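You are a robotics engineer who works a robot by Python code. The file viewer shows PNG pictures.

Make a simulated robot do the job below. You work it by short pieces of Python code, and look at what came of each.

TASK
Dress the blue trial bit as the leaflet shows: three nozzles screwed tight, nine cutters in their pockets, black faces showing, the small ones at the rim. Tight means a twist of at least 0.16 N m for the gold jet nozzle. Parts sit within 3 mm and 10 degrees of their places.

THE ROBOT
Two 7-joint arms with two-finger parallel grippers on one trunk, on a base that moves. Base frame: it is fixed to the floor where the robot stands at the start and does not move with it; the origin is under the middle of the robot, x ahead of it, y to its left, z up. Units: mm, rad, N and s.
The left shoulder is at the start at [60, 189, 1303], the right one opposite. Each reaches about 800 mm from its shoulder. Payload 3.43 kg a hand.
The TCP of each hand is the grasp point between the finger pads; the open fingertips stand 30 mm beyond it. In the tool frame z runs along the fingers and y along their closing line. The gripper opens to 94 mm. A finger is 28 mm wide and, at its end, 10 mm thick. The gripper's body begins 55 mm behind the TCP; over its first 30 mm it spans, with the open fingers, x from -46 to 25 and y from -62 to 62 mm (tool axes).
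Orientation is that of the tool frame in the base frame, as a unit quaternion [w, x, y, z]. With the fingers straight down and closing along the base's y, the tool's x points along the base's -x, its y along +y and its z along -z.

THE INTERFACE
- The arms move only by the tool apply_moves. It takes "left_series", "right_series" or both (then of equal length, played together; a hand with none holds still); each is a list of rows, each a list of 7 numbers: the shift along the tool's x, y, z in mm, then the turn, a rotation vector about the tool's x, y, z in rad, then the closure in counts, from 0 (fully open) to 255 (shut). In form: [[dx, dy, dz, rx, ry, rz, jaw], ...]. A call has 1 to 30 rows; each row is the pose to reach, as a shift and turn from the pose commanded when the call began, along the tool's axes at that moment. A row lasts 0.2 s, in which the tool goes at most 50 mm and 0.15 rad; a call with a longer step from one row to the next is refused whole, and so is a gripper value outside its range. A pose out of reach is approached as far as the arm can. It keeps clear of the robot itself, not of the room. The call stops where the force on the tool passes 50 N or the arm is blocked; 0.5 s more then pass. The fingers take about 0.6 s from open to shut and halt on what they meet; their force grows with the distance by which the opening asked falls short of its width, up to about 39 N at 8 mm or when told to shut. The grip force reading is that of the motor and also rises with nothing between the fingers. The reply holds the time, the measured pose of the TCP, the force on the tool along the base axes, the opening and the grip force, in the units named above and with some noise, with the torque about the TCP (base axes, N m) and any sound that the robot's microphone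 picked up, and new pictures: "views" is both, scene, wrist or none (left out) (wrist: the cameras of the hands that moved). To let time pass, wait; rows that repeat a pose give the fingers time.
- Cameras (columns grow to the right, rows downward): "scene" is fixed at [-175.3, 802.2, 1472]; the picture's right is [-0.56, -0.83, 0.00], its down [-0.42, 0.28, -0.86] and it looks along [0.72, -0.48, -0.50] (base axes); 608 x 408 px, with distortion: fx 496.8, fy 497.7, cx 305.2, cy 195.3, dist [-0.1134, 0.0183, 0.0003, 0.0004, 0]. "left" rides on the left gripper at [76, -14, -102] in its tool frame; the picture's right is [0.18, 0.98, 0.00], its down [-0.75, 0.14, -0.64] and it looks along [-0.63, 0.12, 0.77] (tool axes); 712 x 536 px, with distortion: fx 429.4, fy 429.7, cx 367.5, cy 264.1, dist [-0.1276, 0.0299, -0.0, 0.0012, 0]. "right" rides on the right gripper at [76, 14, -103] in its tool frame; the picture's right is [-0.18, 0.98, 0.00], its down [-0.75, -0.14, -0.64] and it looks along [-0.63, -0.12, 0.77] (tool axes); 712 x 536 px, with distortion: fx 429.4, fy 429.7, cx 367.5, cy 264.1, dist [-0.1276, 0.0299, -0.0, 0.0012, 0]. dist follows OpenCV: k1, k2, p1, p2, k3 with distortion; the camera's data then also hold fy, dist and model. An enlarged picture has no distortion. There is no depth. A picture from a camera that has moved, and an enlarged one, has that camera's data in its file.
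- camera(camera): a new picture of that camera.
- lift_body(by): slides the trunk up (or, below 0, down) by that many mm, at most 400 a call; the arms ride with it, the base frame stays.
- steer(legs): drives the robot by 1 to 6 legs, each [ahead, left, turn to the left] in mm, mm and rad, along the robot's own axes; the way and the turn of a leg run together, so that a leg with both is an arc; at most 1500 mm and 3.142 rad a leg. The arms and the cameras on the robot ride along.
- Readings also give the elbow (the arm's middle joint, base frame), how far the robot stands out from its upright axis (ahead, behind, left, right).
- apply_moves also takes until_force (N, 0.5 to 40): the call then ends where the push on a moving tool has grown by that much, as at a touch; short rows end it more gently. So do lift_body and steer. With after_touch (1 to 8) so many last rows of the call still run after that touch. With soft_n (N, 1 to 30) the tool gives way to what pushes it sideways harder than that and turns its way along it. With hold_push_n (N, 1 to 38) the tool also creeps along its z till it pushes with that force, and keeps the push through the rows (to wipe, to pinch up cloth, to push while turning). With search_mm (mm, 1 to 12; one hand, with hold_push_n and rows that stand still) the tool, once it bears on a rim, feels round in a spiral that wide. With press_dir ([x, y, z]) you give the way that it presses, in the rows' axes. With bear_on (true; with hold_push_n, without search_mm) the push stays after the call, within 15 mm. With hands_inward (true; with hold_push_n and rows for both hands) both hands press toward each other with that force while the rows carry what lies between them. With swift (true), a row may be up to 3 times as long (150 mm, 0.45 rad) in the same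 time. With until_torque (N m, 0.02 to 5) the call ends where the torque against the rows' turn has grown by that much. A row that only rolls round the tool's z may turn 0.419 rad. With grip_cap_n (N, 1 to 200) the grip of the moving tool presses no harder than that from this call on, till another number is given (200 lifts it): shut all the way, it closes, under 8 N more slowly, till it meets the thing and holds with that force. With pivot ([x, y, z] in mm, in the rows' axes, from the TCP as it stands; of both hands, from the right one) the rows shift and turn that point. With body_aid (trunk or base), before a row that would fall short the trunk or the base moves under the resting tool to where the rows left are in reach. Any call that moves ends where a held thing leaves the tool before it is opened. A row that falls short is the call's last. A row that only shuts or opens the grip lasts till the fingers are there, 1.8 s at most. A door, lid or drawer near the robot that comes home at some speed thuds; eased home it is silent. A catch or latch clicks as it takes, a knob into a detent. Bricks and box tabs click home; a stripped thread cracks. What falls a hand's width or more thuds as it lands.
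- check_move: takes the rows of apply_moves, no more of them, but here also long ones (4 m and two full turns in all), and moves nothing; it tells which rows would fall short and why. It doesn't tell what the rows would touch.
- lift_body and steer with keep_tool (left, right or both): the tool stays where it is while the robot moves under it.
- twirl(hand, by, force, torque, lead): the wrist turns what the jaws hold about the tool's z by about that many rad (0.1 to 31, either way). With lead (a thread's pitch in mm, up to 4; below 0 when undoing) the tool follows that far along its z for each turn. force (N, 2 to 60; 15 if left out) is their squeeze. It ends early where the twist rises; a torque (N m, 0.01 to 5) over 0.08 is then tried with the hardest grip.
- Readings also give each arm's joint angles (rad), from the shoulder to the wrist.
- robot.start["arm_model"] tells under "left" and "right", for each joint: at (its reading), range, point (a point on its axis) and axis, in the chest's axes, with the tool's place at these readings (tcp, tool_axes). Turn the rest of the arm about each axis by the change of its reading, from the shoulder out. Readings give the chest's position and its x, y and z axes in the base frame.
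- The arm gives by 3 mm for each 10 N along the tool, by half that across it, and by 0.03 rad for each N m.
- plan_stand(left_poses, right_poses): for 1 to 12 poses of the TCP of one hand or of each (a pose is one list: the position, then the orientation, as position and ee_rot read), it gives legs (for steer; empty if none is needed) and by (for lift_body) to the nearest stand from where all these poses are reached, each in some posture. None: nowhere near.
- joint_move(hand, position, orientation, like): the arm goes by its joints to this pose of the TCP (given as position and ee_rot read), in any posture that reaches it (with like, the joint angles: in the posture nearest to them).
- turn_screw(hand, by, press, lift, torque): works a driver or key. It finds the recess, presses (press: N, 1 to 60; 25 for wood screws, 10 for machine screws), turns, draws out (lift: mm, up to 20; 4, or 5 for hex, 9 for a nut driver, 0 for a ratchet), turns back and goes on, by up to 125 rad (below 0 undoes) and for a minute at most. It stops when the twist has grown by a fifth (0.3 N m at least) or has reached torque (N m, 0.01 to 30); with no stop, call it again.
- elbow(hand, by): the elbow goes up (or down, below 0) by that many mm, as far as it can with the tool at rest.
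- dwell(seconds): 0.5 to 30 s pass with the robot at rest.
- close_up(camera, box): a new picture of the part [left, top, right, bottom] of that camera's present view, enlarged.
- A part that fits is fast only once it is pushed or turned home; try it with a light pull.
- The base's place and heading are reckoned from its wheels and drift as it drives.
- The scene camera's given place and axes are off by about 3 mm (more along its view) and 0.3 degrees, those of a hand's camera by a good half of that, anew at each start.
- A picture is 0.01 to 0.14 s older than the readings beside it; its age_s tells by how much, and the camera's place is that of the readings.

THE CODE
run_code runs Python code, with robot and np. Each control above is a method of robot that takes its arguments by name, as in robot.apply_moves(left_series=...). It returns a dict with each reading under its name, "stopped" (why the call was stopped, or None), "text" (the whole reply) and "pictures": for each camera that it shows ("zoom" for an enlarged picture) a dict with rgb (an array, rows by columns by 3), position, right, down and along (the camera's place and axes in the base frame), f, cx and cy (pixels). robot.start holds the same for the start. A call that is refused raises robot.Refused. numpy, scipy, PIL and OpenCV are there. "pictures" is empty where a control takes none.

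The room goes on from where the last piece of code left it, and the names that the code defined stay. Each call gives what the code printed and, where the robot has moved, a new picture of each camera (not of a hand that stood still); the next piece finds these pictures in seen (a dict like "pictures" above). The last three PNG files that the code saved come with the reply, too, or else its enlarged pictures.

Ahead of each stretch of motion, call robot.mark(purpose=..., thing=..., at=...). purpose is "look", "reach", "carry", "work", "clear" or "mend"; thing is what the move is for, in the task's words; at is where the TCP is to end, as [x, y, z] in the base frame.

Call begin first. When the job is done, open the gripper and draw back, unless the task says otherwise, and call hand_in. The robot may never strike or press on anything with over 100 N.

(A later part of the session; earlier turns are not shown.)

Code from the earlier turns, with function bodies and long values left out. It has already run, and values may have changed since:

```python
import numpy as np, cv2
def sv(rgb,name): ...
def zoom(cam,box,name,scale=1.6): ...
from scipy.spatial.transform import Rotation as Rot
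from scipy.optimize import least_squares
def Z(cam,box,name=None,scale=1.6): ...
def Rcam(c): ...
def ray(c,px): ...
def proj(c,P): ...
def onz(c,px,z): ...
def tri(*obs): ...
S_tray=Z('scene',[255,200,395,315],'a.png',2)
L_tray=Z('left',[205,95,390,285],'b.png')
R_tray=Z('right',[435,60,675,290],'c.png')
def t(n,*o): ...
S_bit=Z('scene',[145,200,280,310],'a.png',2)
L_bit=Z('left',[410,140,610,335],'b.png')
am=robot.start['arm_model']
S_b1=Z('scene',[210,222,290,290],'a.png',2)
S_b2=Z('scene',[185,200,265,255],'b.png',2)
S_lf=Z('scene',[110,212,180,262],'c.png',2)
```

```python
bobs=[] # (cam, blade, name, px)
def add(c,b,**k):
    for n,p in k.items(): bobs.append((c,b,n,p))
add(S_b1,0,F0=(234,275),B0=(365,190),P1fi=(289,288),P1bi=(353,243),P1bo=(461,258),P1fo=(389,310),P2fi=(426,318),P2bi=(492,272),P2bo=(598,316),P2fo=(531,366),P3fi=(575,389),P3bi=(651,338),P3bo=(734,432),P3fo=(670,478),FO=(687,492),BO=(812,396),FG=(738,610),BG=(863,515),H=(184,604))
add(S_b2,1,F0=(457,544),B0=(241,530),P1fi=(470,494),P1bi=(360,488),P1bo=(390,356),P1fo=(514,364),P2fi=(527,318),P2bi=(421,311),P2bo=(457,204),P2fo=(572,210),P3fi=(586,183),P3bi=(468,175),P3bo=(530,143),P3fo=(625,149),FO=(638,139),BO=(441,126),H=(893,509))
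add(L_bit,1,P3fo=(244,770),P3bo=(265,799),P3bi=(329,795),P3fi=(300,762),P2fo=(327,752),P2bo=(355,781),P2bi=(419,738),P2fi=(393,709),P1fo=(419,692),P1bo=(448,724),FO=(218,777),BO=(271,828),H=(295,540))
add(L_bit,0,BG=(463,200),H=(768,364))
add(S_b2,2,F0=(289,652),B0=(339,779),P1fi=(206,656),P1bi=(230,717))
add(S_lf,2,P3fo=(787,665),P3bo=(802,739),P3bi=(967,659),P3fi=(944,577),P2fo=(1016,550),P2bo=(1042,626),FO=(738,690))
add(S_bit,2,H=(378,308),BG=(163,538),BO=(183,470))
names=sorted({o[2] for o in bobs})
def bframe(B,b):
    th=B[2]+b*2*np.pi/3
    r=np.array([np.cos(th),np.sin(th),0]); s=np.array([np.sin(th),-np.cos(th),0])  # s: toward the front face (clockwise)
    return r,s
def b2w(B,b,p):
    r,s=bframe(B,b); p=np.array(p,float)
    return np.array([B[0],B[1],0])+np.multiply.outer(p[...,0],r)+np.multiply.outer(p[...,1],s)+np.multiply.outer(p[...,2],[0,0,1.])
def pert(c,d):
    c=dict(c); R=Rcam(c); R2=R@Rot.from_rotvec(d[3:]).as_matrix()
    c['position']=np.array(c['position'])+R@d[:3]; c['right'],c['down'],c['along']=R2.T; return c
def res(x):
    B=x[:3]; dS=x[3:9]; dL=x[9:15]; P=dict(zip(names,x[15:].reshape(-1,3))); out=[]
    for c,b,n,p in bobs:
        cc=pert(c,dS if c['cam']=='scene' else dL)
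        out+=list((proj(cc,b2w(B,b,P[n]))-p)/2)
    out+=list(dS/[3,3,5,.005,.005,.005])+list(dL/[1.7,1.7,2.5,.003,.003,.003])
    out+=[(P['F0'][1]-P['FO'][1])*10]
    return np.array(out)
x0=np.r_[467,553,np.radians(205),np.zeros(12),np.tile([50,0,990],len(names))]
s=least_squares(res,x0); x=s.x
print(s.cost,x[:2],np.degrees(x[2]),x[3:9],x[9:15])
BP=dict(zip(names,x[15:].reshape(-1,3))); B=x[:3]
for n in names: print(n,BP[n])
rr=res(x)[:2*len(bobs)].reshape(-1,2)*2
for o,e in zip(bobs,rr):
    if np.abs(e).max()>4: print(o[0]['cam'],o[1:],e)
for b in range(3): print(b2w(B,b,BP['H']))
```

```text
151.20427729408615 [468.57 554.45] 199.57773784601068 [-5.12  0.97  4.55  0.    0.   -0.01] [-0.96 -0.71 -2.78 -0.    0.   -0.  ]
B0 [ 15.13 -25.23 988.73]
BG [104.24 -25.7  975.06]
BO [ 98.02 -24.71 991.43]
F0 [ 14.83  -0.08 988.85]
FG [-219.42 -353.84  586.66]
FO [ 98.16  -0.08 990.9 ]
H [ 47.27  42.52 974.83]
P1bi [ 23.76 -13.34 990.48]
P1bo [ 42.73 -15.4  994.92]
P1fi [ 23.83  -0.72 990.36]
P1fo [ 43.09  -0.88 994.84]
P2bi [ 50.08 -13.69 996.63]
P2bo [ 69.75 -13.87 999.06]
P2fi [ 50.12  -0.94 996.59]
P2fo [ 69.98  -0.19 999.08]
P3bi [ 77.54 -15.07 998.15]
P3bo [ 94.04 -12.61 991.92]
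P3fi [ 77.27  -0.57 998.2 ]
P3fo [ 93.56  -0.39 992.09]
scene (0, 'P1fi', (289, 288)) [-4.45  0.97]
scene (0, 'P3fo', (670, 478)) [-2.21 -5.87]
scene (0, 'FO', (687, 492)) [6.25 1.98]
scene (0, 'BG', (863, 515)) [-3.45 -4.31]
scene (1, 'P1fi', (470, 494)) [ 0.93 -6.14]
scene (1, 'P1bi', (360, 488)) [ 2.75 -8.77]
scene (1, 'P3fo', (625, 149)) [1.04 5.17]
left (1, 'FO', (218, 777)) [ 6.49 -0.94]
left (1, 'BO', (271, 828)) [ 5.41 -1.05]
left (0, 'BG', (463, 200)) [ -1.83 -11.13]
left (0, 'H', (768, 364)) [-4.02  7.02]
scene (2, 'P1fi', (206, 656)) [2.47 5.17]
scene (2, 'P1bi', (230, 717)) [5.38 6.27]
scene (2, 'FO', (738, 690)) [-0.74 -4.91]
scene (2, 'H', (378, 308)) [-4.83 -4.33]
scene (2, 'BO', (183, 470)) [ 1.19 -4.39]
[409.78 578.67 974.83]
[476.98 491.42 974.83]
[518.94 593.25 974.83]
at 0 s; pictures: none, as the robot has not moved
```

```python
dS=x[3:9].copy(); dL=x[9:15].copy()
St=pert(S_tray,dS); Lt=pert(L_tray,dL)
cut_px={'c1':((645,403),(443,383)),'c2':((448,508),(702,405)),'c3':((383,447),(692,502)),'c4':((321,348),(638,633)),'c5':((231,300),(665,724)),'c6':((452,273),(466,630)),'c7':((341,212),(495,749)),'c8':((567,190),(287,647))}
CUT={}
for n,(a,b) in cut_px.items(): CUT[n]=t(n,(St,a),(Lt,b))
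zc=np.mean([p[2] for p in CUT.values()]); CUT['c9']=onz(St,(720,219),zc); print(CUT['c9'],onz(R_tray,(337,597),zc))
nA=t('nozA',(St,(612,482)),(Lt,(619,295))); nB=t('nozB',(St,(203,354)),(Lt,(792,673))); nC=onz(St,(801,252),nA[2]); print(nC)
for px in [(1215,430),(850,815)]: print('table edge',onz(St,px,zc-18))
def Rdown(psi):
    c,s=np.cos(psi),np.sin(psi)
    return np.array([[-c,-s,0],[-s,c,0],[0,0,-1.]])
def q_of(R):
    q=Rot.from_matrix(R).as_quat(); return [float(q[3]),float(q[0]),float(q[1]),float(q[2])]
def R_of(q): return Rot.from_quat([q[1],q[2],q[3],q[0]]).as_matrix()
def pose(p,R): return [float(v) for v in p]+q_of(R)
def Rpocket(B,b,sign,rake=np.radians(22),roll=0):
    r,s=bframe(B,b); a=s*np.cos(rake)+np.array([0,0,np.sin(rake)]); tz=s*np.sin(rake)-np.array([0,0,np.cos(rake)])
    tz=tz*np.cos(roll)+r*np.sin(roll)
    y=sign*a; return np.array([np.cross(y,tz),y,tz]).T
poses=[pose(CUT[k]+[25,0,30],Rdown(0.3)) for k in ['c5','c7','c8','c9']]+[pose(b2w(B,2,BP['H'])+[20,20,45],Rdown(.7))]
for b,sg in [(0,1),(1,-1),(2,-1)]:
    for rr_ in (33,86): 
        R=Rpocket(B,b,sg); poses.append(pose(b2w(B,b,[rr_,-7,1000])-R[:,2]*80+[15,15,0],R))
r=robot.plan_stand(left_poses=poses); print(r['text'])
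```

```text
c1 [503.59 277.41 820.06] [0.46, 0.46]
c2 [499.14 352.25 815.74] [0.34, 0.34]
c3 [532.49 353.35 816.76] [0.41, 0.41]
c4 [585.85 342.01 815.76] [0.43, 0.43]
c5 [619.28 354.74 818.99] [0.38, 0.38]
c6 [593.15 287.67 818.75] [0.85, 0.85]
c7 [641.18 299.48 819.23] [0.88, 0.88]
c8 [608.62 231.58 821.51] [0.91, 0.91]
[572.27 196.5  818.35] [566.24 187.44 818.35]
nozA [454.22 326.62 844.17] [0.41, 0.41]
nozB [572.74 391.51 841.74] [0.19, 0.19]
[514.61 210.55 844.17]
table edge [416.94 121.41 800.35]
table edge [348.66 323.1  800.35]
legs: [[150.0, 150.0, 0.0], [0.0, 0.0, -0.524]]
by: 100.0
at 0 s; pictures: scene
```

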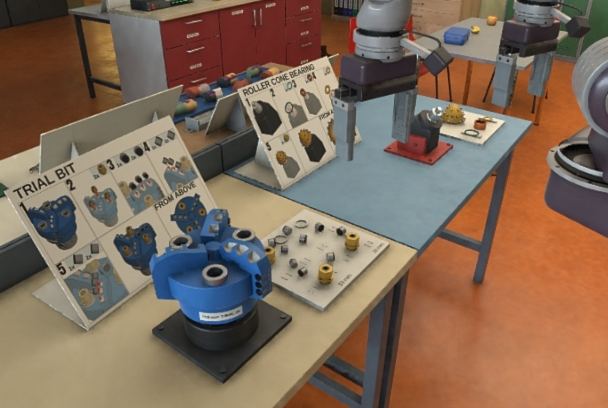

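```python
st=robot.start['pictures']
for px in [(381,46),(408,30)]: print('foot R',onz(st['right'],px,0))
for px in [(272,18),(264,62),(640,5)]: print('foot L',onz(st['left'],px,0))
print('table corner',onz(st['scene'],(417,252),795),onz(st['right'],(402,127),795), onz(st['left'],(121,93),795), onz(st['left'],(700,12),795))
LIM=np.array(am['left']['range'])
def reach_margin(p,R,base,hd,zsh):
    sh=np.array([base[0]+60*np.cos(hd)-189*np.sin(hd),base[1]+60*np.sin(hd)+189*np.cos(hd),zsh])
    W=p-205*R[:,2]-sh; az=np.arctan2(W[1],W[0]); h=np.hypot(W[0],W[1]); u=np.array([np.cos(az),np.sin(az),0])
    best=-1e9
    for ph in np.radians(np.arange(0,125,1.)):
        f=u*np.cos(ph)-np.array([0,0,np.sin(ph)])
        j6=np.arccos(np.clip(f@R[:,2],-1,1))
        e=np.array([h-272.6*np.cos(ph),W[2]+272.6*np.sin(ph)])
        m=min(321-np.linalg.norm(e),(0.96-j6)*272)
        best=max(best,m)
    return best
PS=[(CUT[k]+[0,0,dz],Rdown(.3)) for k in ['c5','c7','c8','c9'] for dz in (10,)]+[(b2w(B,2,BP['H'])+[0,0,dz],Rdown(.7)) for dz in (20,110)]
for b,sg in [(0,1),(1,-1),(2,-1)]:
    for rr_ in (33,86):
        R=Rpocket(B,b,sg); PS.append((b2w(B,b,[rr_,-7,1000])-R[:,2]*70,R))
for base,hd in [((35,288),-45),((55,290),-45),((70,270),-40),((60,310),-45)]:
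    for zsh in (1303,1340,1380):
        print(base,hd,zsh,np.round([reach_margin(p,R,base,np.radians(hd),zsh) for p,R in PS]))
```

```text
foot R [494.57  47.82   0.  ]
foot R [464.81 130.42   0.  ]
foot L [468.57 132.4    0.  ]
foot L [593.11 117.39   0.  ]
foot L [ 222.31 1134.38    0.  ]
table corner [432.52  83.12 795.  ] [423.78  68.18 795.  ] [428.29  87.3  795.  ] [209.41 734.97 795.  ]
(35, 288) -45 1303 [ 76.  58.  66.  78.  81.  56.  82.  94.  -6. -11. 108.  91.]
(35, 288) -45 1340 [ 68.  50.  59.  71.  90.  66.  96. 109.   4.  -2. 120. 102.]
(35, 288) -45 1380 [ 54.  34.  45.  57.  95.  79. 107. 123.  12.   5. 132. 112.]
(55, 290) -45 1303 [ 87.  71.  77.  88.  90.  62.  89.  99.   2.  -4. 107.  90.]
(55, 290) -45 1340 [ 81.  62.  71.  81.  99.  75. 102. 116.  12.   5. 120. 102.]
(55, 290) -45 1380 [ 67.  48.  57.  67. 104.  85. 114. 129.  21.  14. 133. 112.]
(70, 270) -40 1303 [ 90.  75.  82.  93.  90.  62.  91. 101.   2.  -2. 107.  89.]
(70, 270) -40 1340 [ 85.  66.  76.  85. 100.  76. 105. 118.  11.   8. 119. 101.]
(70, 270) -40 1380 [ 71.  53.  62.  73. 104.  86. 116. 133.  21.  15. 130. 111.]
(60, 310) -45 1303 [ 90.  71.  76.  85.  95.  66.  88.  98.   7.   2. 113.  98.]
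(60, 310) -45 1340 [ 82.  62.  68.  77. 104.  81. 102. 114.  18.  12. 127. 109.]
(60, 310) -45 1380 [ 69.  48.  55.  64. 113.  93. 114. 129.  27.  20. 140. 119.]
at 0 s; pictures: none, as the robot has not moved
```

```python
d=np.array([65+6.2,320-0.7]); th=-np.pi/4
M=np.array([[np.sin(th),-(1-np.cos(th))],[1-np.cos(th),np.sin(th)]])/th
v=np.linalg.solve(M,d); print(v)
robot.mark(purpose='reach',thing='nozzles and cutters on the tray',at=[539,370,1205])
r=robot.steer(legs=[[float(v[0]),float(v[1]),float(th)]]); print(r['text']); last=r
```

```text
[-57.89 330.68]
time_s: 2.3
left_position: [543.0, 379.6, 1204.6]
left_ee_rot: [-0.002, 0.383, 0.924, -0.001]
left_wrist_force: [0.0, 0.0, -0.5]
left_wrist_torque: [0.02, 0.06, -0.01]
left_width: 94.1
left_gripper_force: 0.1
left_joint angles: [0.649, 0.072, 0.264, 2.124, -0.002, 0.682, -0.648]
left_elbow: [343.0, 400.5, 1598.9]
right_position: [309.2, 161.2, 1220.5]
right_ee_rot: [-0.002, 0.383, 0.924, -0.001]
right_wrist_force: [0.0, 0.5, -0.5]
right_wrist_torque: [-0.02, 0.02, -0.03]
right_width: 94.1
right_gripper_force: 0.1
right_joint angles: [-0.815, 0.134, 0.232, 2.007, 0.002, 0.77, 0.813]
right_elbow: [92.0, 150.3, 1597.2]
trunk travel left (down, up): [-875.0, 115.0]
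robot x, y, heading: [68.4, 325.5, -0.784]
stands out: [349.0, 257.0, 433.0, 277.0]
chest position: [76.5, 327.1, 1302.6]
chest axes: [[0.7076, -0.7066, -0.0004], [0.7066, 0.7076, -0.0038], [0.003, 0.0024, 1.0]]
at 2 s; pictures: scene, right, left
```

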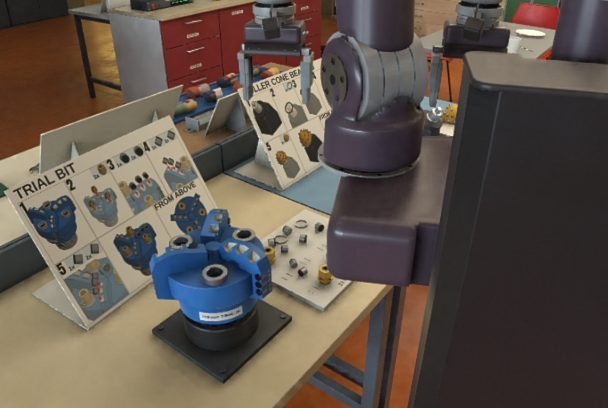

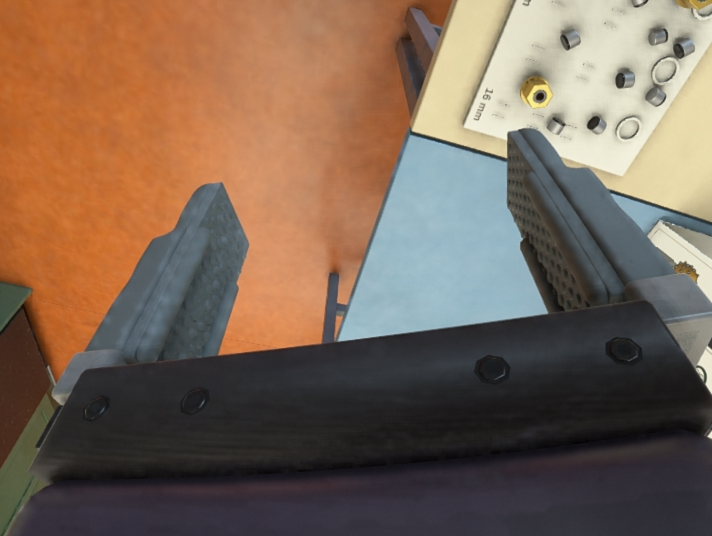

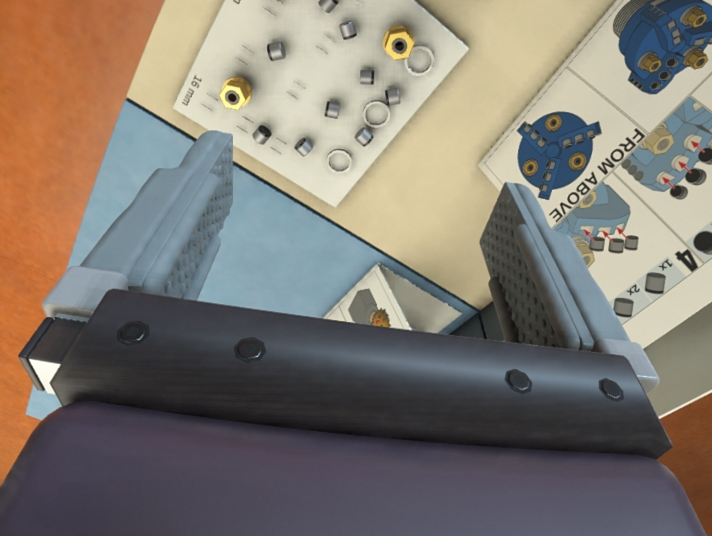

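```python
L2=Z('left',[170,0,475,210],'a.png',1.7)
R2=Z('right',[460,0,712,185],'b.png',1.6)
L2f=Z('left',[505,105,615,205],'c.png',1.6)
```

```text
at 2 s; pictures: a.png, b.png, c.png
```

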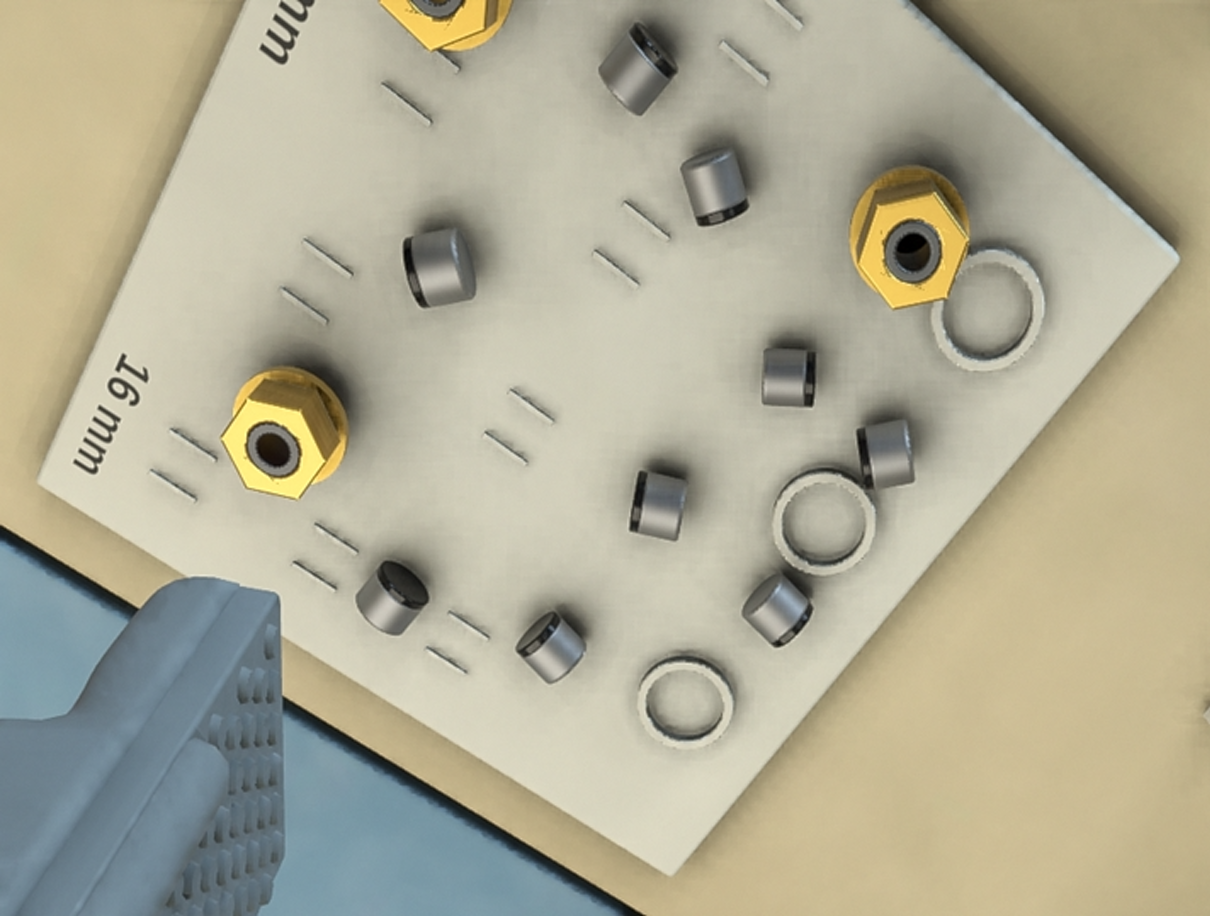

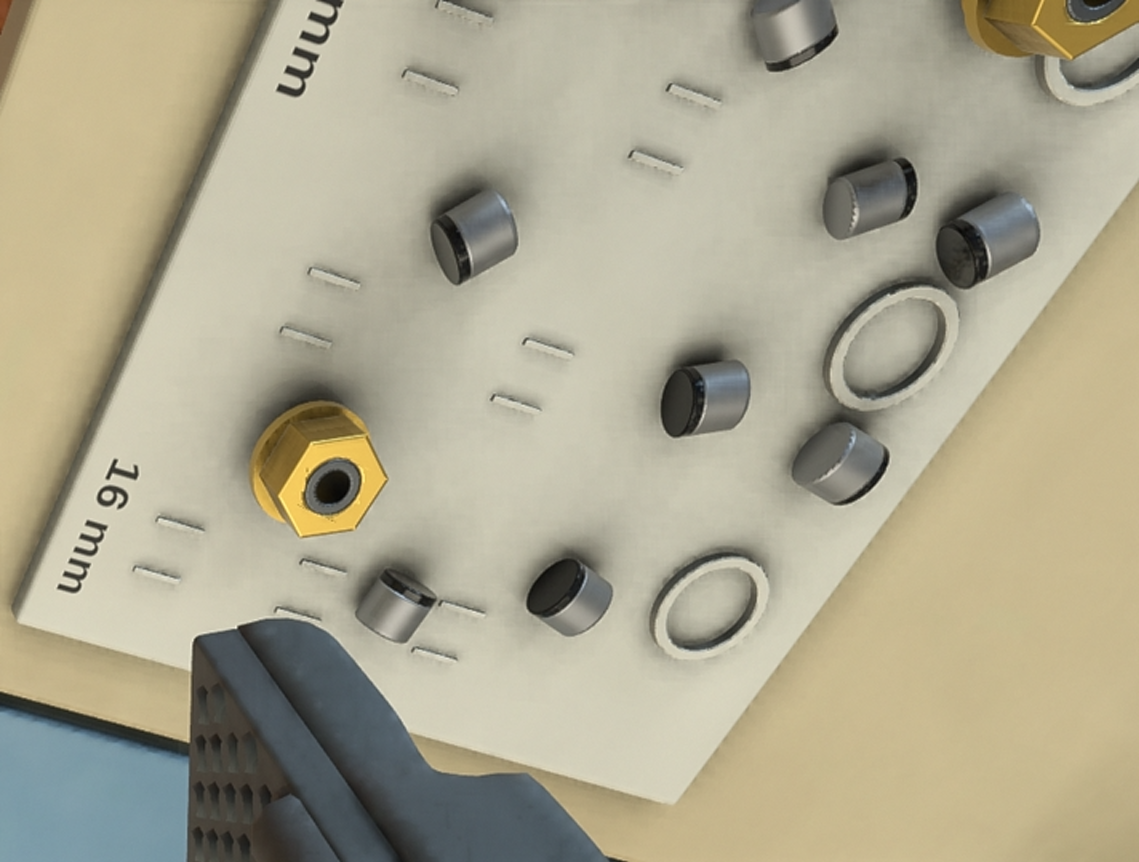

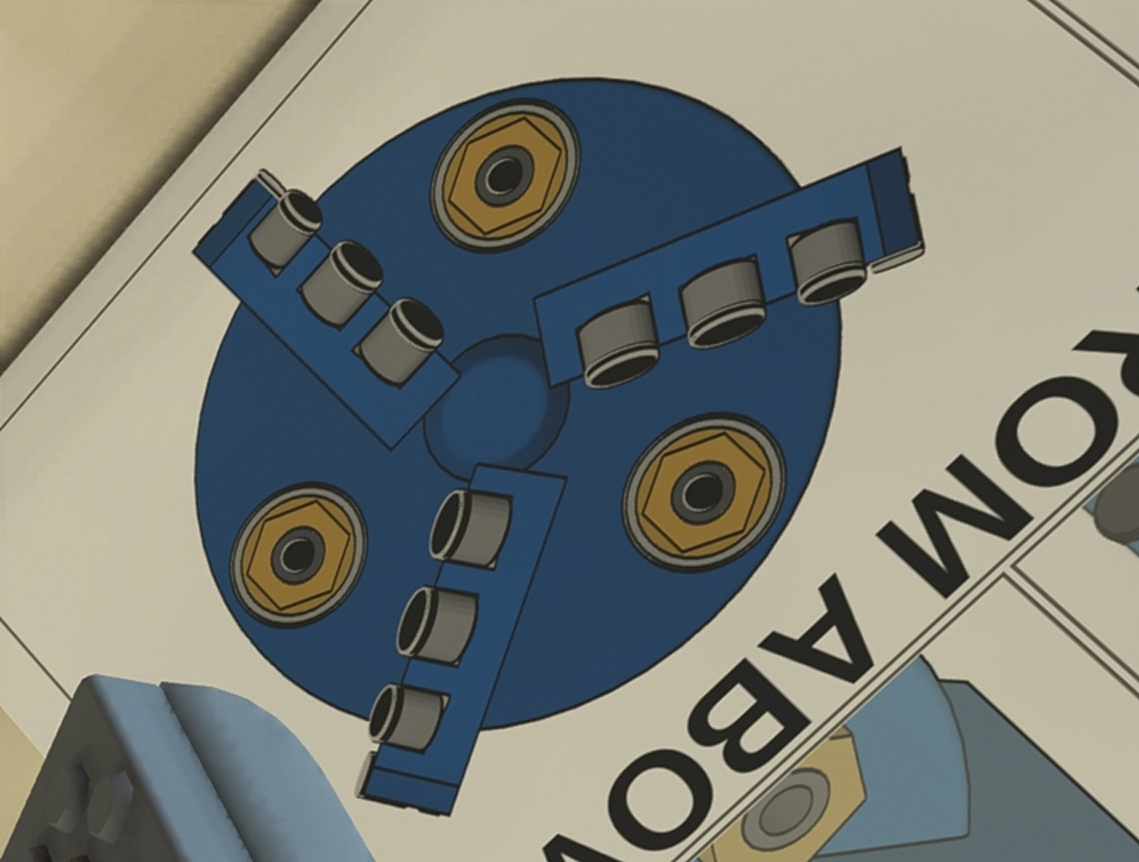

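```python
for c in (S_tray,L_tray,R_tray,S_bit,L_bit,S_b1,S_b2,S_lf): c['stand']=1
OBS=[]  # (cam,name,px,sigma_px)
def ob(c,sig=1.5,**k):
    for n,p in k.items(): OBS.append((c,n,np.array(p,float),sig))
ob(L2,NR=(38,484),FR=(670,876),FL=(1179,258),nC=(273,447),nB=(912,251),r1=(686,703),r2=(824,521),r3=(988,310))
ob(R2,NR=(19,622),FR=(676,803),nC=(333,485),r1=(710,605),r2=(892,346))
ob(S_tray,NR=(1066,303),FR=(464,65),NL=(600,765),nA=(612,482),nB=(203,354),nC=(801,252),r1=(438,166),r2=(293,273))
ob(L_tray,NL=(834,61),FR=(230,833),FL=(946,755),nA=(619,295),nB=(792,673),r1=(360,743),r2=(580,719))
ob(R_tray,NL=(888,52),NR=(139,418),FR=(345,830),FL=(955,598),nA=(751,297),nB=(877,560))
for n,(a,b) in cut_px.items(): ob(S_tray,2.5,**{n:a}); ob(L_tray,2.5,**{n:b})
ob(L2,2.5,c1=(440,268),c2=(638,69),c3=(715,187),c4=(789,377),c5=(886,454),c6=(658,506),c7=(778,610),c8=(551,647),c9=(393,598))
ob(R2,2.5,c1=(475,236),c4=(870,198),c5=(988,240),c6=(705,398),c7=(841,463),c8=(570,597),c9=(396,605))
ob(S_tray,2.5,c9=(720,219)); ob(R_tray,2.5,c9=(337,597))
ob(S_bit,3,H0=(632,525),H1=(847,250),st1=(1033,518),st5=(1040,656)); ob(L_bit,3,H0=(768,364),H1=(295,540),st1=(483,158),st5=(443,76))
CAL={'left':np.zeros(6),'right':np.zeros(6),'scene':np.zeros(6),'odo':np.zeros(3)}
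def fix(c,cal=None,dv=None):
    cal=cal or CAL
    c2=pert(c,cal[c['cam']])
    if dv is not None: c2=pert(c2,dv)
    if c.get('stand')==1 or c['cam']=='scene':
        o=cal['odo']; Rz=Rot.from_rotvec([0,0,o[2]]).as_matrix()
        c2['position']=Rz@c2['position']+[o[0],o[1],0]
        for k in ('right','down','along'): c2[k]=Rz@c2[k]
    return c2
PT={}
def BA(verbose=True):
    global CAL
    nm=sorted({o[1] for o in OBS if sum(p[1]==o[1] for p in OBS)>1})
    views=[]; 
    for o in OBS:
        if not any(o[0] is v for v in views): views.append(o[0])
    keys=[(v['cam'],tuple(np.round(v['position'],0))) for v in views]; uk=sorted(set(keys))
    grp=[[o for o in OBS if o[0] is v and o[1] in nm] for v in views]
    gi=[np.array([nm.index(o[1]) for o in g],int) for g in grp]; gp=[np.array([o[2] for o in g]) for g in grp]; gs=[np.array([o[3] for o in g]) for g in grp]
    for n in nm:
        if n not in PT: PT[n]=tri(*[(fix(o[0]),o[2]) for o in OBS if o[1]==n])[0]
    def un(x): return {'left':x[:6],'right':x[6:12],'scene':x[12:18],'odo':x[18:21]}, x[21:21+6*len(uk)].reshape(-1,6), x[21+6*len(uk):].reshape(-1,3)
    def f(x):
        cal,dv,P=un(x); out=[]
        for v,k,i,p,s in zip(views,keys,gi,gp,gs):
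            if len(i): out.append(((proj(fix(v,cal,dv[uk.index(k)]),P[i])-p)/s[:,None]).ravel())
        h=np.array([1.2,1.2,2,.002,.002,.002])
        out+=[cal['left']/h,cal['right']/h,cal['scene']/[2.5,2.5,4,.004,.004,.004],cal['odo']/[6,6,.015],(dv/[.25,.25,.25,.0008,.0008,.0008]).ravel()]
        return np.concatenate(out)
    x0=np.concatenate([CAL['left'],CAL['right'],CAL['scene'],CAL['odo'],np.zeros(6*len(uk))]+[PT[n] for n in nm])
    s=least_squares(f,x0,x_scale='jac',loss='soft_l1',f_scale=2); cal,dv,P=un(s.x); CAL={k:v.copy() for k,v in cal.items()}
    C=np.linalg.inv(s.jac.T@s.jac); sd=np.sqrt(np.diag(C))
    for n,p in zip(nm,P): PT[n]=p.copy()
    for v,k in zip(views,keys): v['dv']=dv[uk.index(k)].copy()
    if verbose:
        print('cost',s.cost,'n',len(s.fun))
        for k,v in CAL.items(): print(k,v[:-3] if k!='odo' else v[:2],np.degrees(v[-3:] if k!='odo' else v[2]))
        print('left sd',sd[:3],np.degrees(sd[3:6]))
        for n,p,e in zip(nm,P,sd[21+6*len(uk):].reshape(-1,3)): print(n,p,e)
        print('max dv',np.abs(dv[:,:3]).max(),np.degrees(np.abs(dv[:,3:]).max()))
    for v,g in zip(views,grp):
        for o in g:
            e=proj(fix(v,None,v['dv']),PT[o[1]])-o[2]
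            if np.abs(e).max()>2.5*o[3]: print('resid',v['cam'],np.round(v['position']),o[1],e)
BA()
```

```text
cost 19.420833676536773 n 201
left [-0.97  0.08 -3.11] [-0.01 -0.06 -0.19]
right [0.75 0.18 1.89] [ 0.05 -0.    0.09]
scene [-0.76  2.53 -1.93] [-0.2   0.02  0.24]
odo [1.13 2.26] -0.01893402560332261
left sd [1.14 0.99 1.87] [0.09 0.1  0.11]
FL [632.8  453.27 795.66] [2.1 1.5 3.7]
FR [719.26 201.43 795.8 ] [2.63 1.73 3.79]
H0 [411.13 581.3  971.92] [1.8  1.72 2.54]
H1 [480.64 492.93 969.64] [1.87 1.5  2.64]
NL [399.86 373.47 793.86] [1.42 1.45 3.27]
NR [487.49 120.03 793.44] [1.63 1.92 3.66]
c1 [512.12 274.38 804.66] [1.66 1.48 3.5 ]
c2 [505.92 351.7  802.87] [1.66 1.43 3.48]
c3 [540.36 352.51 803.69] [1.77 1.43 3.52]
c4 [593.98 341.18 803.69] [1.94 1.4  3.52]
c5 [628.96 353.51 806.19] [2.1  1.41 3.55]
c6 [602.43 285.11 805.11] [2.03 1.48 3.6 ]
c7 [651.69 297.09 805.88] [2.27 1.48 3.65]
c8 [620.14 226.4  805.46] [2.18 1.65 3.72]
c9 [577.7  193.73 804.56] [1.97 1.71 3.65]
nA [460.89 325.19 830.41] [1.48 1.41 3.15]
nB [579.46 391.86 831.82] [1.78 1.35 3.24]
nC [518.68 208.45 831.12] [1.64 1.59 3.36]
r1 [663.62 249.69 799.5 ] [2.28 1.56 3.67]
r2 [637.46 324.74 800.12] [2.08 1.41 3.53]
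st1 [377.86 502.8  961.25] [1.63 1.55 2.57]
st5 [378.07 502.67 921.32] [1.65 1.56 2.75]
max dv 0.10899136897765248 0.041490236249104126
at 2 s; pictures: none, as the robot has not moved
```

```python
def F(c): return fix(c,None,c.get('dv'))
def hexfit(c,pxs,z):
    P=np.array([onz(F(c),p,z) for p in pxs]); m=P.mean(0); d=P-m
    a=np.angle(np.exp(6j*np.arctan2(d[:,1],d[:,0])).mean())/6
    return m,np.hypot(d[:,0],d[:,1]),np.degrees(a)
print('B',hexfit(L2,[(935,189),(877,199),(859,259),(897,308),(948,296),(969,238)],831.5))
print('C',hexfit(L2,[(246,391),(299,397),(326,452),(297,498),(245,492),(221,438)],831.2))
print('A',hexfit(L_tray,[(569,272),(615,243),(665,267),(670,317),(626,346),(577,322)],830.8))
s0=dict(st['scene']); s0['cam']='scene'
print('leaflet foot',onz(F(s0),(87,329),785))
def cur(r=None):
    r=r or last; return np.array(r['left_position'],float),R_of(r['left_ee_rot'])
def jaw_of(w): return float(np.clip(255*(1-w/94.),0,255))
def psi_of(R): return np.degrees(np.arctan2(-R[1,0],-R[0,0]))
JAW=0.
def make_rows(keys,vmax=42,wmax=0.13,blend=30,tail=0,minrows=2):
    """keys: list of (pos,R,jaw) after the present pose; corners rounded, speed eased in and out"""
    p0,R0=cur(); K=[(p0,R0,JAW)]+[(np.array(p,float),R,j) for p,R,j in keys]
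    ps=[];Rs=[];js=[]
    for (pa,Ra,ja),(pb,Rb,jb) in zip(K[:-1],K[1:]):
        rv=Rot.from_matrix(Ra.T@Rb).as_rotvec()
        n=max(int(max(np.linalg.norm(pb-pa),np.linalg.norm(rv)/wmax*vmax)),2)
        for i in range(n):
            u=i/n; ps.append(pa+(pb-pa)*u); Rs.append(Ra@Rot.from_rotvec(rv*u).as_matrix()); js.append(ja+(jb-ja)*u)
    ps.append(K[-1][0]);Rs.append(K[-1][1]);js.append(K[-1][2])
    ps=np.array(ps);Rs=np.array(Rs);js=np.array(js);N=len(ps)
    def at(s):
        i=int(round(s*(N-1))); w=min(blend,i,N-1-i)
        return ps[i-w:i+w+1].mean(0),Rot.from_matrix(Rs[i-w:i+w+1]).mean().as_matrix(),js[i]
    T=(N-1)/vmax; n=max(int(np.ceil(T+1.5)),minrows); ta=min(1.5,n/2)
    v=1/(n-ta); rows=[]
    for k in range(1,n+1):
        s=0.5*v*k*k/ta if k<=ta else (1-0.5*v*(n-k)**2/ta if k>=n-ta else v*(k-ta/2))
        p,R,j=at(min(s,1.))
        rows.append([float(a) for a in np.r_[R0.T@(p-p0),Rot.from_matrix(R0.T@R).as_rotvec(),j]])
    return rows+[rows[-1]]*tail
def show(r):
    p,R=cur(r)
    print('t',r['time_s'],'stopped',r['stopped'],'| p',p,'psi %.1f'%psi_of(R),'z',np.round(R[:,2],3),'| F',r['left_wrist_force'],'T',r['left_wrist_torque'],'w',r['left_width'],'g',r['left_gripper_force'],'\n  q',r['left_joint angles'],'chest',r['chest position'])
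    ex=[l for l in r['text'].split('\n') if not l.startswith(('time_s','left_','right_','trunk travel','robot x','stands out','chest '))]
    if ex: print('  ',ex)
def play(rows,**kw):
    global last,JAW
    r=robot.apply_moves(left_series=rows,**kw); last=r; JAW=rows[-1][6]; show(r); return r
def go(keys,vmax=42,wmax=0.13,blend=30,tail=0,minrows=2,**kw):
    return play(make_rows(keys,vmax,wmax,blend,tail,minrows),**kw)
def chk(keys,**k):
    print(robot.check_move(left_series=make_rows(keys,**k))['text'])
```

```text
B (array([579.48, 392.49, 831.5 ]), array([15.24, 16.02, 15.17, 15.43, 15.44, 14.98]), np.float64(6.988635441107021))
C (array([518.12, 208.93, 831.2 ]), array([15.88, 17.24, 15.57, 15.97, 17.59, 14.83]), np.float64(-14.300837541428283))
A (array([460.78, 325.55, 830.8 ]), array([15.01, 15.12, 15.33, 14.73, 15.41, 15.17]), np.float64(12.74400349581452))
leaflet foot [611.18 779.42 785.  ]
at 2 s; pictures: none, as the robot has not moved
```

```python
robot.mark(purpose='reach',thing='first gold nozzle',at=[579.5,392,845])
r=go([([579.5,392,905],Rdown(np.radians(7)),jaw_of(50))])
L3=Z('left',[200,20,540,290],'a.png',1.7)
```

```text
t 5.5 stopped None | p [579.5 389.6 909.1] psi 6.9 z [-0. -0. -1.] | F [-0.4, -0.8, 0.2] T [-0.01, 0.03, 0.0] w 49.9 g 0.0 
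  q [0.709, 0.892, 0.583, 1.625, 0.002, 0.045, 0.195] chest [74.8, 324.5, 1304.4]
   ["left joints allow a turn about the tool's z of: [5.934, -5.585]"]
at 6 s; pictures: scene, left, a.png
```

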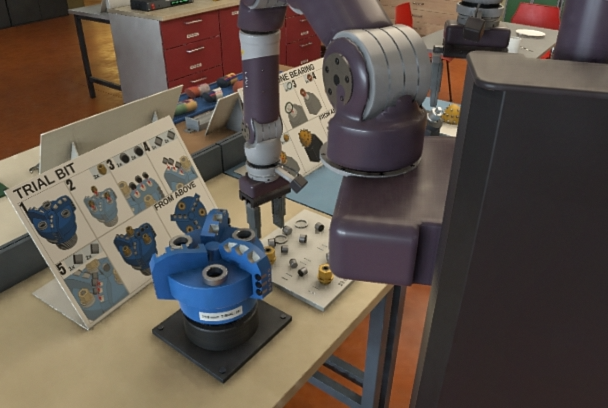

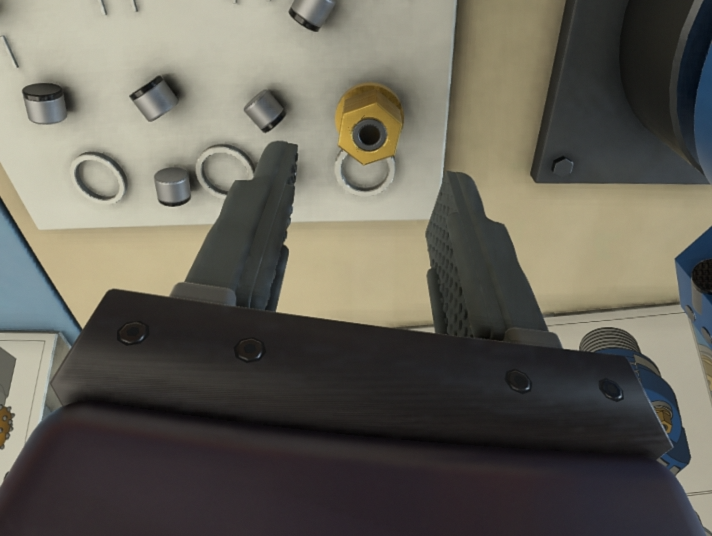

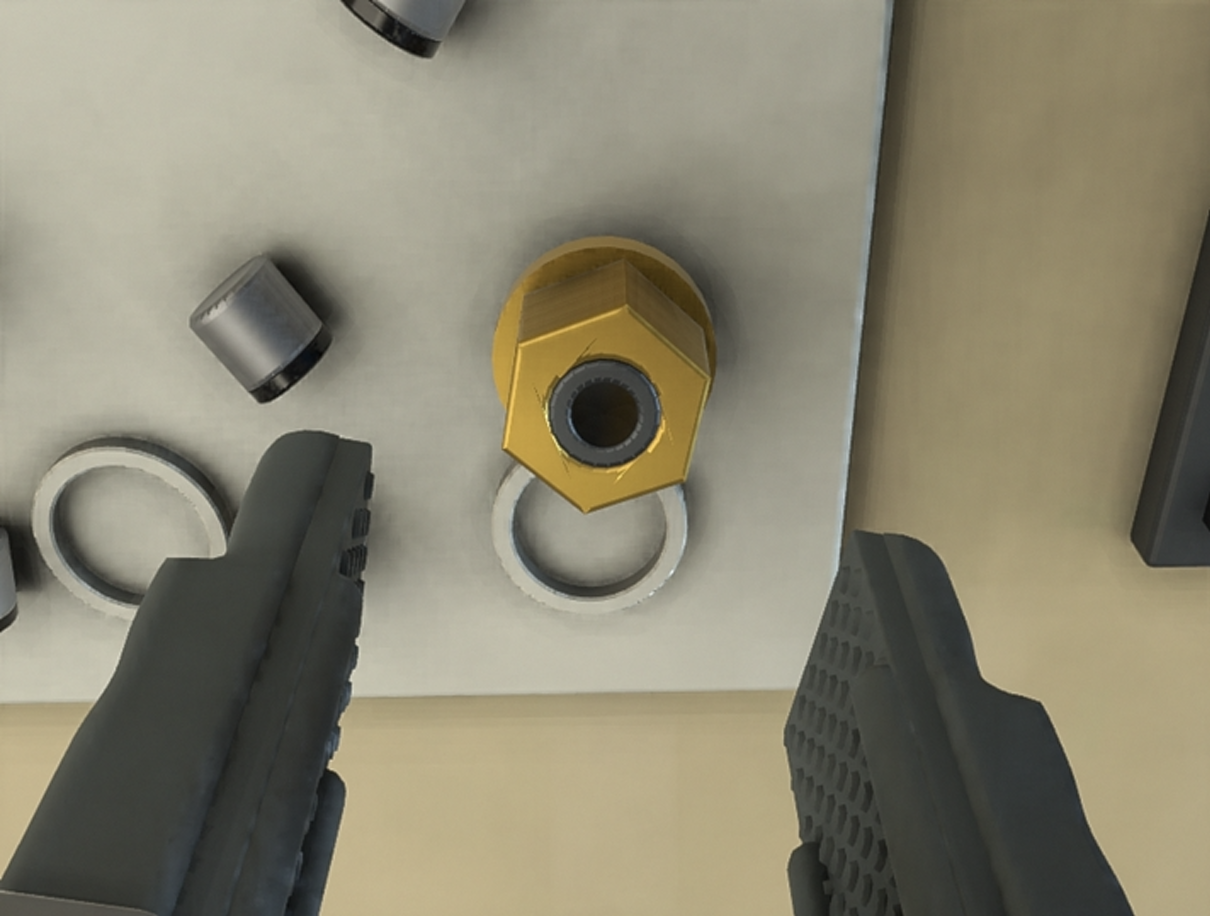

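```python
L3b=Z('left',[0,10,310,245],'a.png',1.7)
L3c=Z('left',[500,100,712,330],'b.png',1.4)
r=robot.camera(camera='left'); show(r) if 'left_position' in r else print(r['text'])
print(L3['position'],L3b['position'])
```

```text
taken
[ 507.1  368.2 1010.5] [ 507.1  368.2 1010.5]
at 6 s; pictures: a.png, b.png
```

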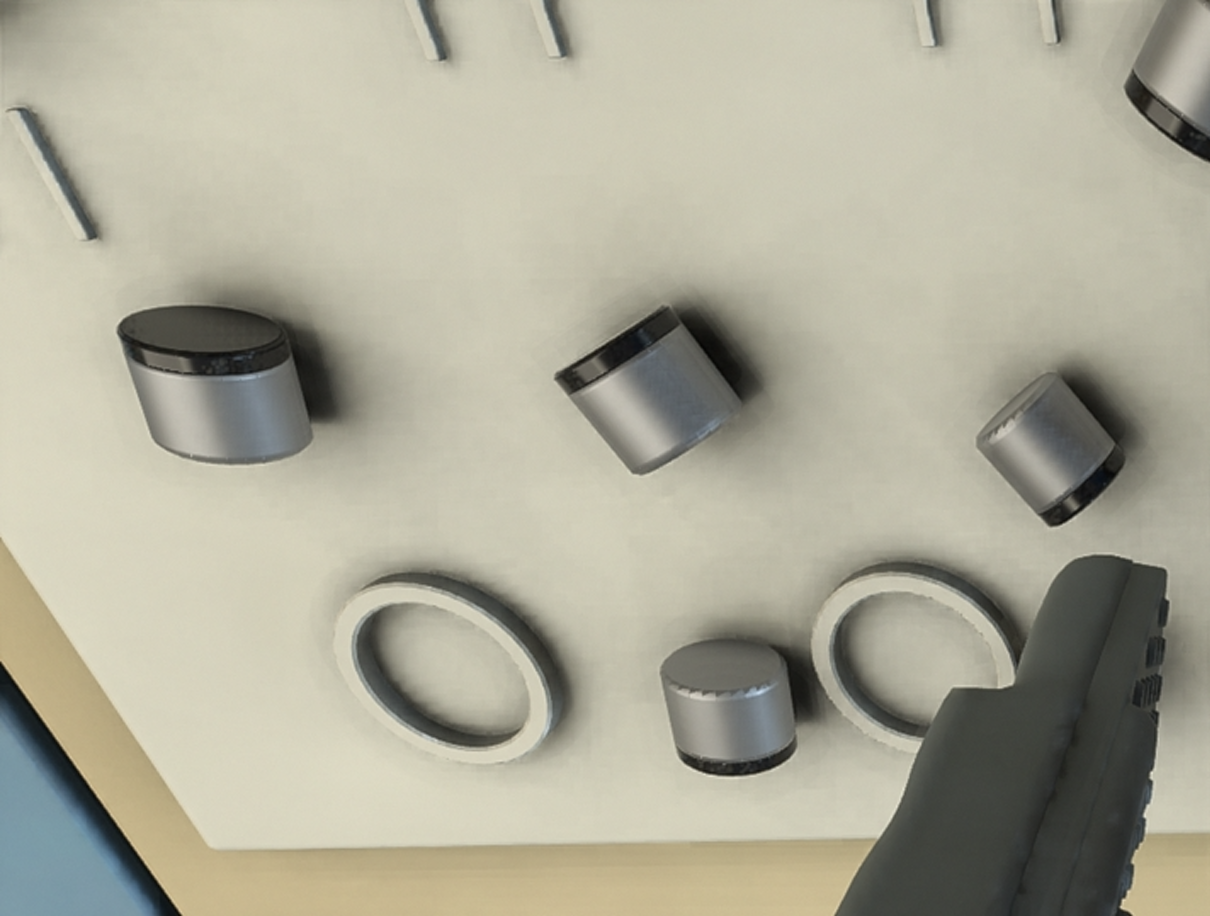

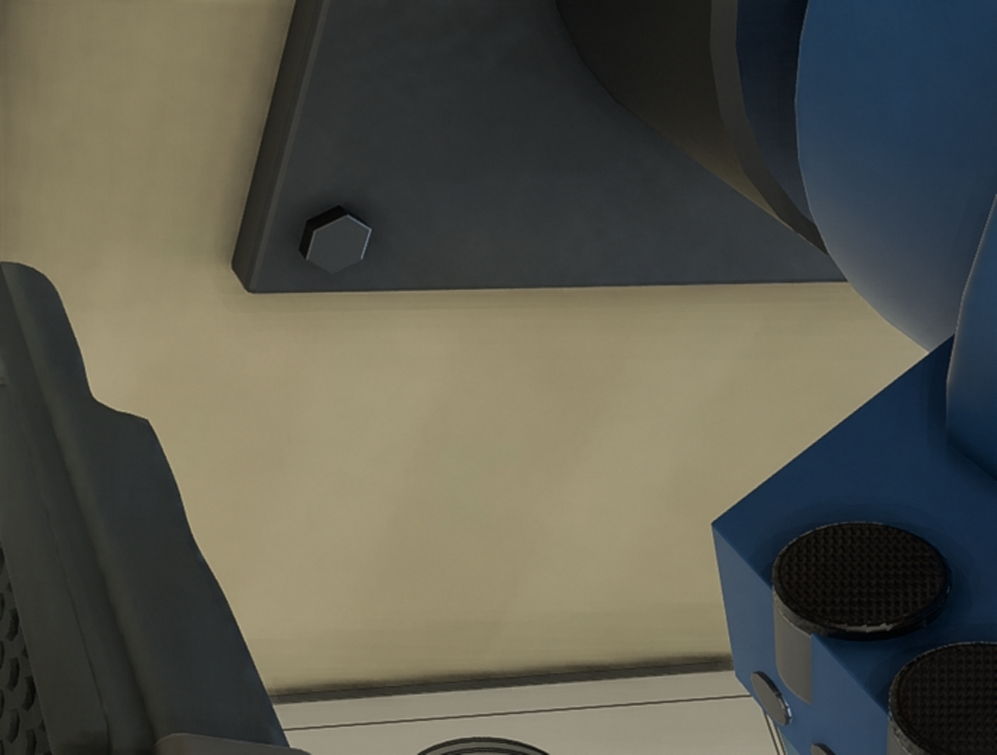

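```python
ob(L3,nB=(604,413),r3=(590,524))
ob(L3b,FR=(212,848),r1=(444,674),r2=(914,662)); ob(L3b,4,c4=(1051,449),c6=(649,390),c7=(728,707),c8=(216,384))
BA()
print('B',hexfit(L3,[(519,346),(626,305),(709,378),(686,479),(585,512),(504,447)],PT['nB'][2]))
def toolcam(c,r=None):
    # camera expressed in the tool frame
    p,R=cur(r); c2=dict(F(c)); c2['position']=R.T@(c2['position']-p)
    for k in ('right','down','along'): c2[k]=R.T@c2[k]
    return c2
tc=toolcam(L3); print(tc['position'])
for y in (-25,25):
    for xx in (14,-14): print(xx,y,proj(tc,[xx,y,30]))
```

```text
cost 24.691449623756668 n 227
left [-1.03  0.48 -2.06] [ 0.02 -0.05 -0.2 ]
right [-0.03  0.23  3.1 ] [ 0.04 -0.08  0.07]
scene [-1.23  2.5  -4.33] [-0.29 -0.05  0.21]
odo [-0.6  0.4] 0.05044671831303033
left sd [0.83 0.93 1.29] [0.08 0.09 0.1 ]
FL [634.72 453.26 790.22] [1.15 0.82 2.06]
FR [722.9  199.43 789.47] [1.28 0.97 1.96]
H0 [410.46 581.43 969.13] [1.46 1.12 1.86]
H1 [480.64 492.69 966.64] [1.58 0.96 1.93]
NL [399.67 372.28 789.37] [0.89 0.89 1.84]
NR [488.25 117.45 788.79] [0.98 1.02 2.16]
c1 [512.96 272.83 800.07] [0.99 0.83 2.07]
c2 [506.62 350.65 798.2 ] [0.99 0.85 2.06]
c3 [541.35 351.51 798.94] [1.06 0.85 2.09]
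c4 [595.4  340.08 798.86] [1.07 0.77 2.01]
c5 [630.82 352.56 801.16] [1.21 0.81 2.02]
c6 [604.05 283.67 800.19] [1.09 0.83 2.02]
c7 [653.78 295.73 800.79] [1.29 0.85 2.08]
c8 [622.08 224.52 800.36] [1.12 0.96 2.01]
c9 [579.16 191.65 799.74] [1.17 0.96 2.16]
nA [461.21 323.81 826.1 ] [0.92 0.81 1.78]
nB [580.65 391.13 827.14] [0.88 0.71 1.73]
nC [519.62 206.53 826.76] [0.92 0.84 1.95]
r1 [666.03 247.94 794.48] [1.13 0.87 1.91]
r2 [639.26 323.44 795.22] [1.08 0.75 1.9 ]
r3 [614.76 399.5  791.92] [1.18 0.78 2.49]
st1 [377.13 502.42 958.4 ] [1.3  1.03 1.87]
st5 [377.34 502.3  918.18] [1.29 1.03 1.96]
max dv 0.11200368270578129 0.046844909136265656
B (array([580.65, 391.23, 827.14]), array([15.06, 15.28, 15.21, 15.29, 15.26, 15.15]), np.float64(7.512144677234051))
[  75.36  -13.94 -103.15]
14 -25 [378.15 430.25]
-14 -25 [356.56 659.74]
14 25 [850.77 515.62]
-14 25 [778.9 727.4]
at 6 s; pictures: none, as the robot has not moved
```

```python
robot.mark(purpose='reach',thing='first gold nozzle',at=[580.6,391.2,843])
rows=make_rows([([580.6,391.2,843],Rdown(np.radians(7.5)),jaw_of(40))],vmax=25)
rows+=[rows[-1][:6]+[255.]]
r=play(rows)
L4=Z('left',[240,90,480,290],'a.png',1.6)
```

```text
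t 7.4 stopped None | p [580.2 394.4 841. ] psi 7.8 z [ 0.  0. -1.] | F [-1.0, -0.4, 0.7] T [0.01, 0.02, 0.0] w 26.7 g 39.2 
  q [0.717, 1.051, 0.684, 1.382, 0.016, 0.021, 0.187] chest [74.9, 325.4, 1297.0]
   ["left joints allow a turn about the tool's z of: [5.934, -5.585]"]
at 7 s; pictures: scene, left, a.png
```

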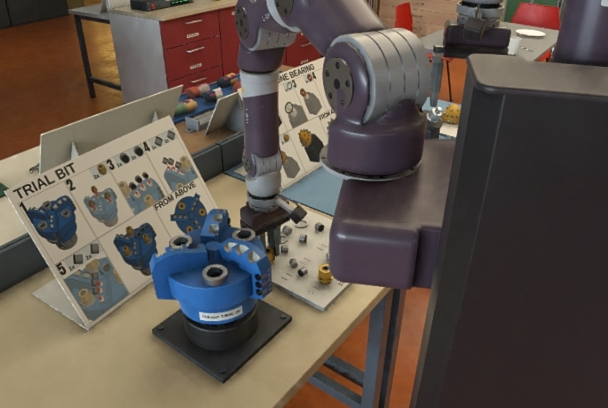

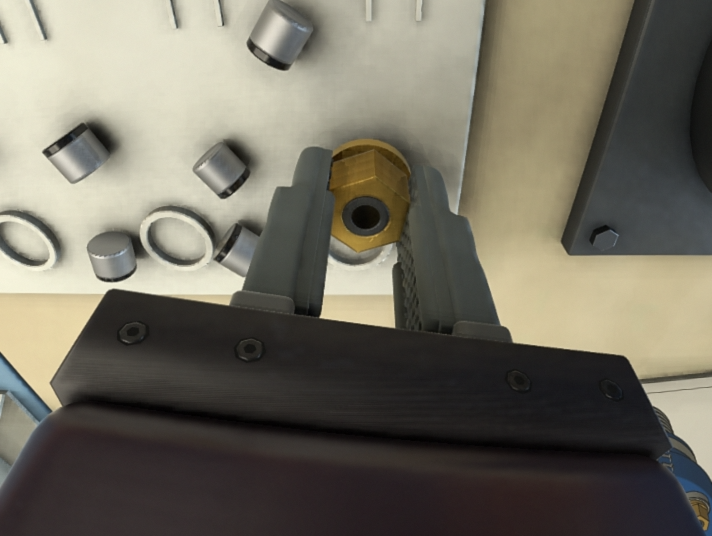

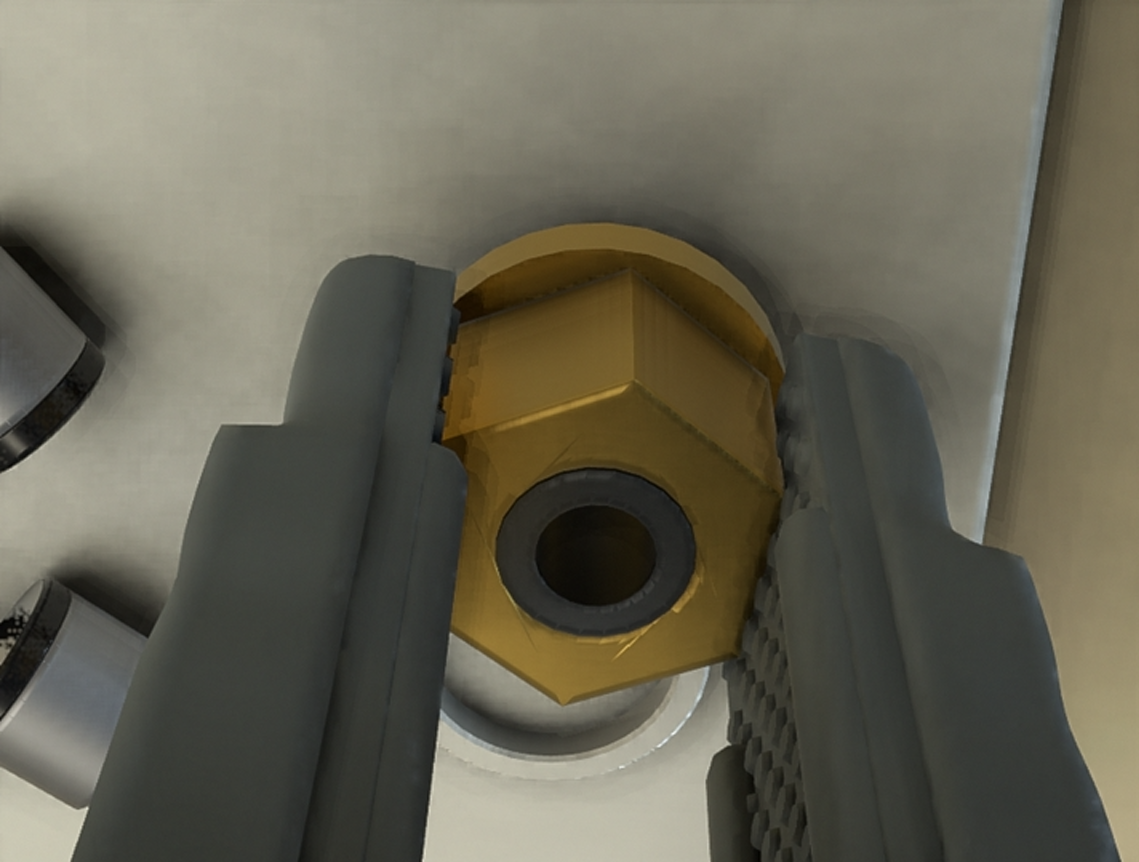

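```python
def ontoolz(c,px,z,r=None): return onz(toolcam(c,r),px,z)
print('in hand',ontoolz(L4,(596,552),13.9))
p,R=cur(); CMD=[np.array([580.6,393.6,838.9]),Rdown(np.radians(7.6))]
robot.mark(purpose='carry',thing='first gold nozzle',at=[480.6,492.7,1017])
r=robot.lift_body(by=85); last=r; show(r)
```

```text
in hand [-0.36 -0.89 13.9 ]
t 9.0 stopped None | p [581.5 393.  926.1] psi 7.8 z [ 0. -0. -1.] | F [0.2, 0.2, -1.5] T [0.03, 0.02, -0.02] w 26.7 g 39.0 
  q [0.716, 1.037, 0.71, 1.363, 0.012, 0.028, 0.192] chest [75.3, 325.2, 1382.7]
at 9 s; pictures: scene, right, left
```

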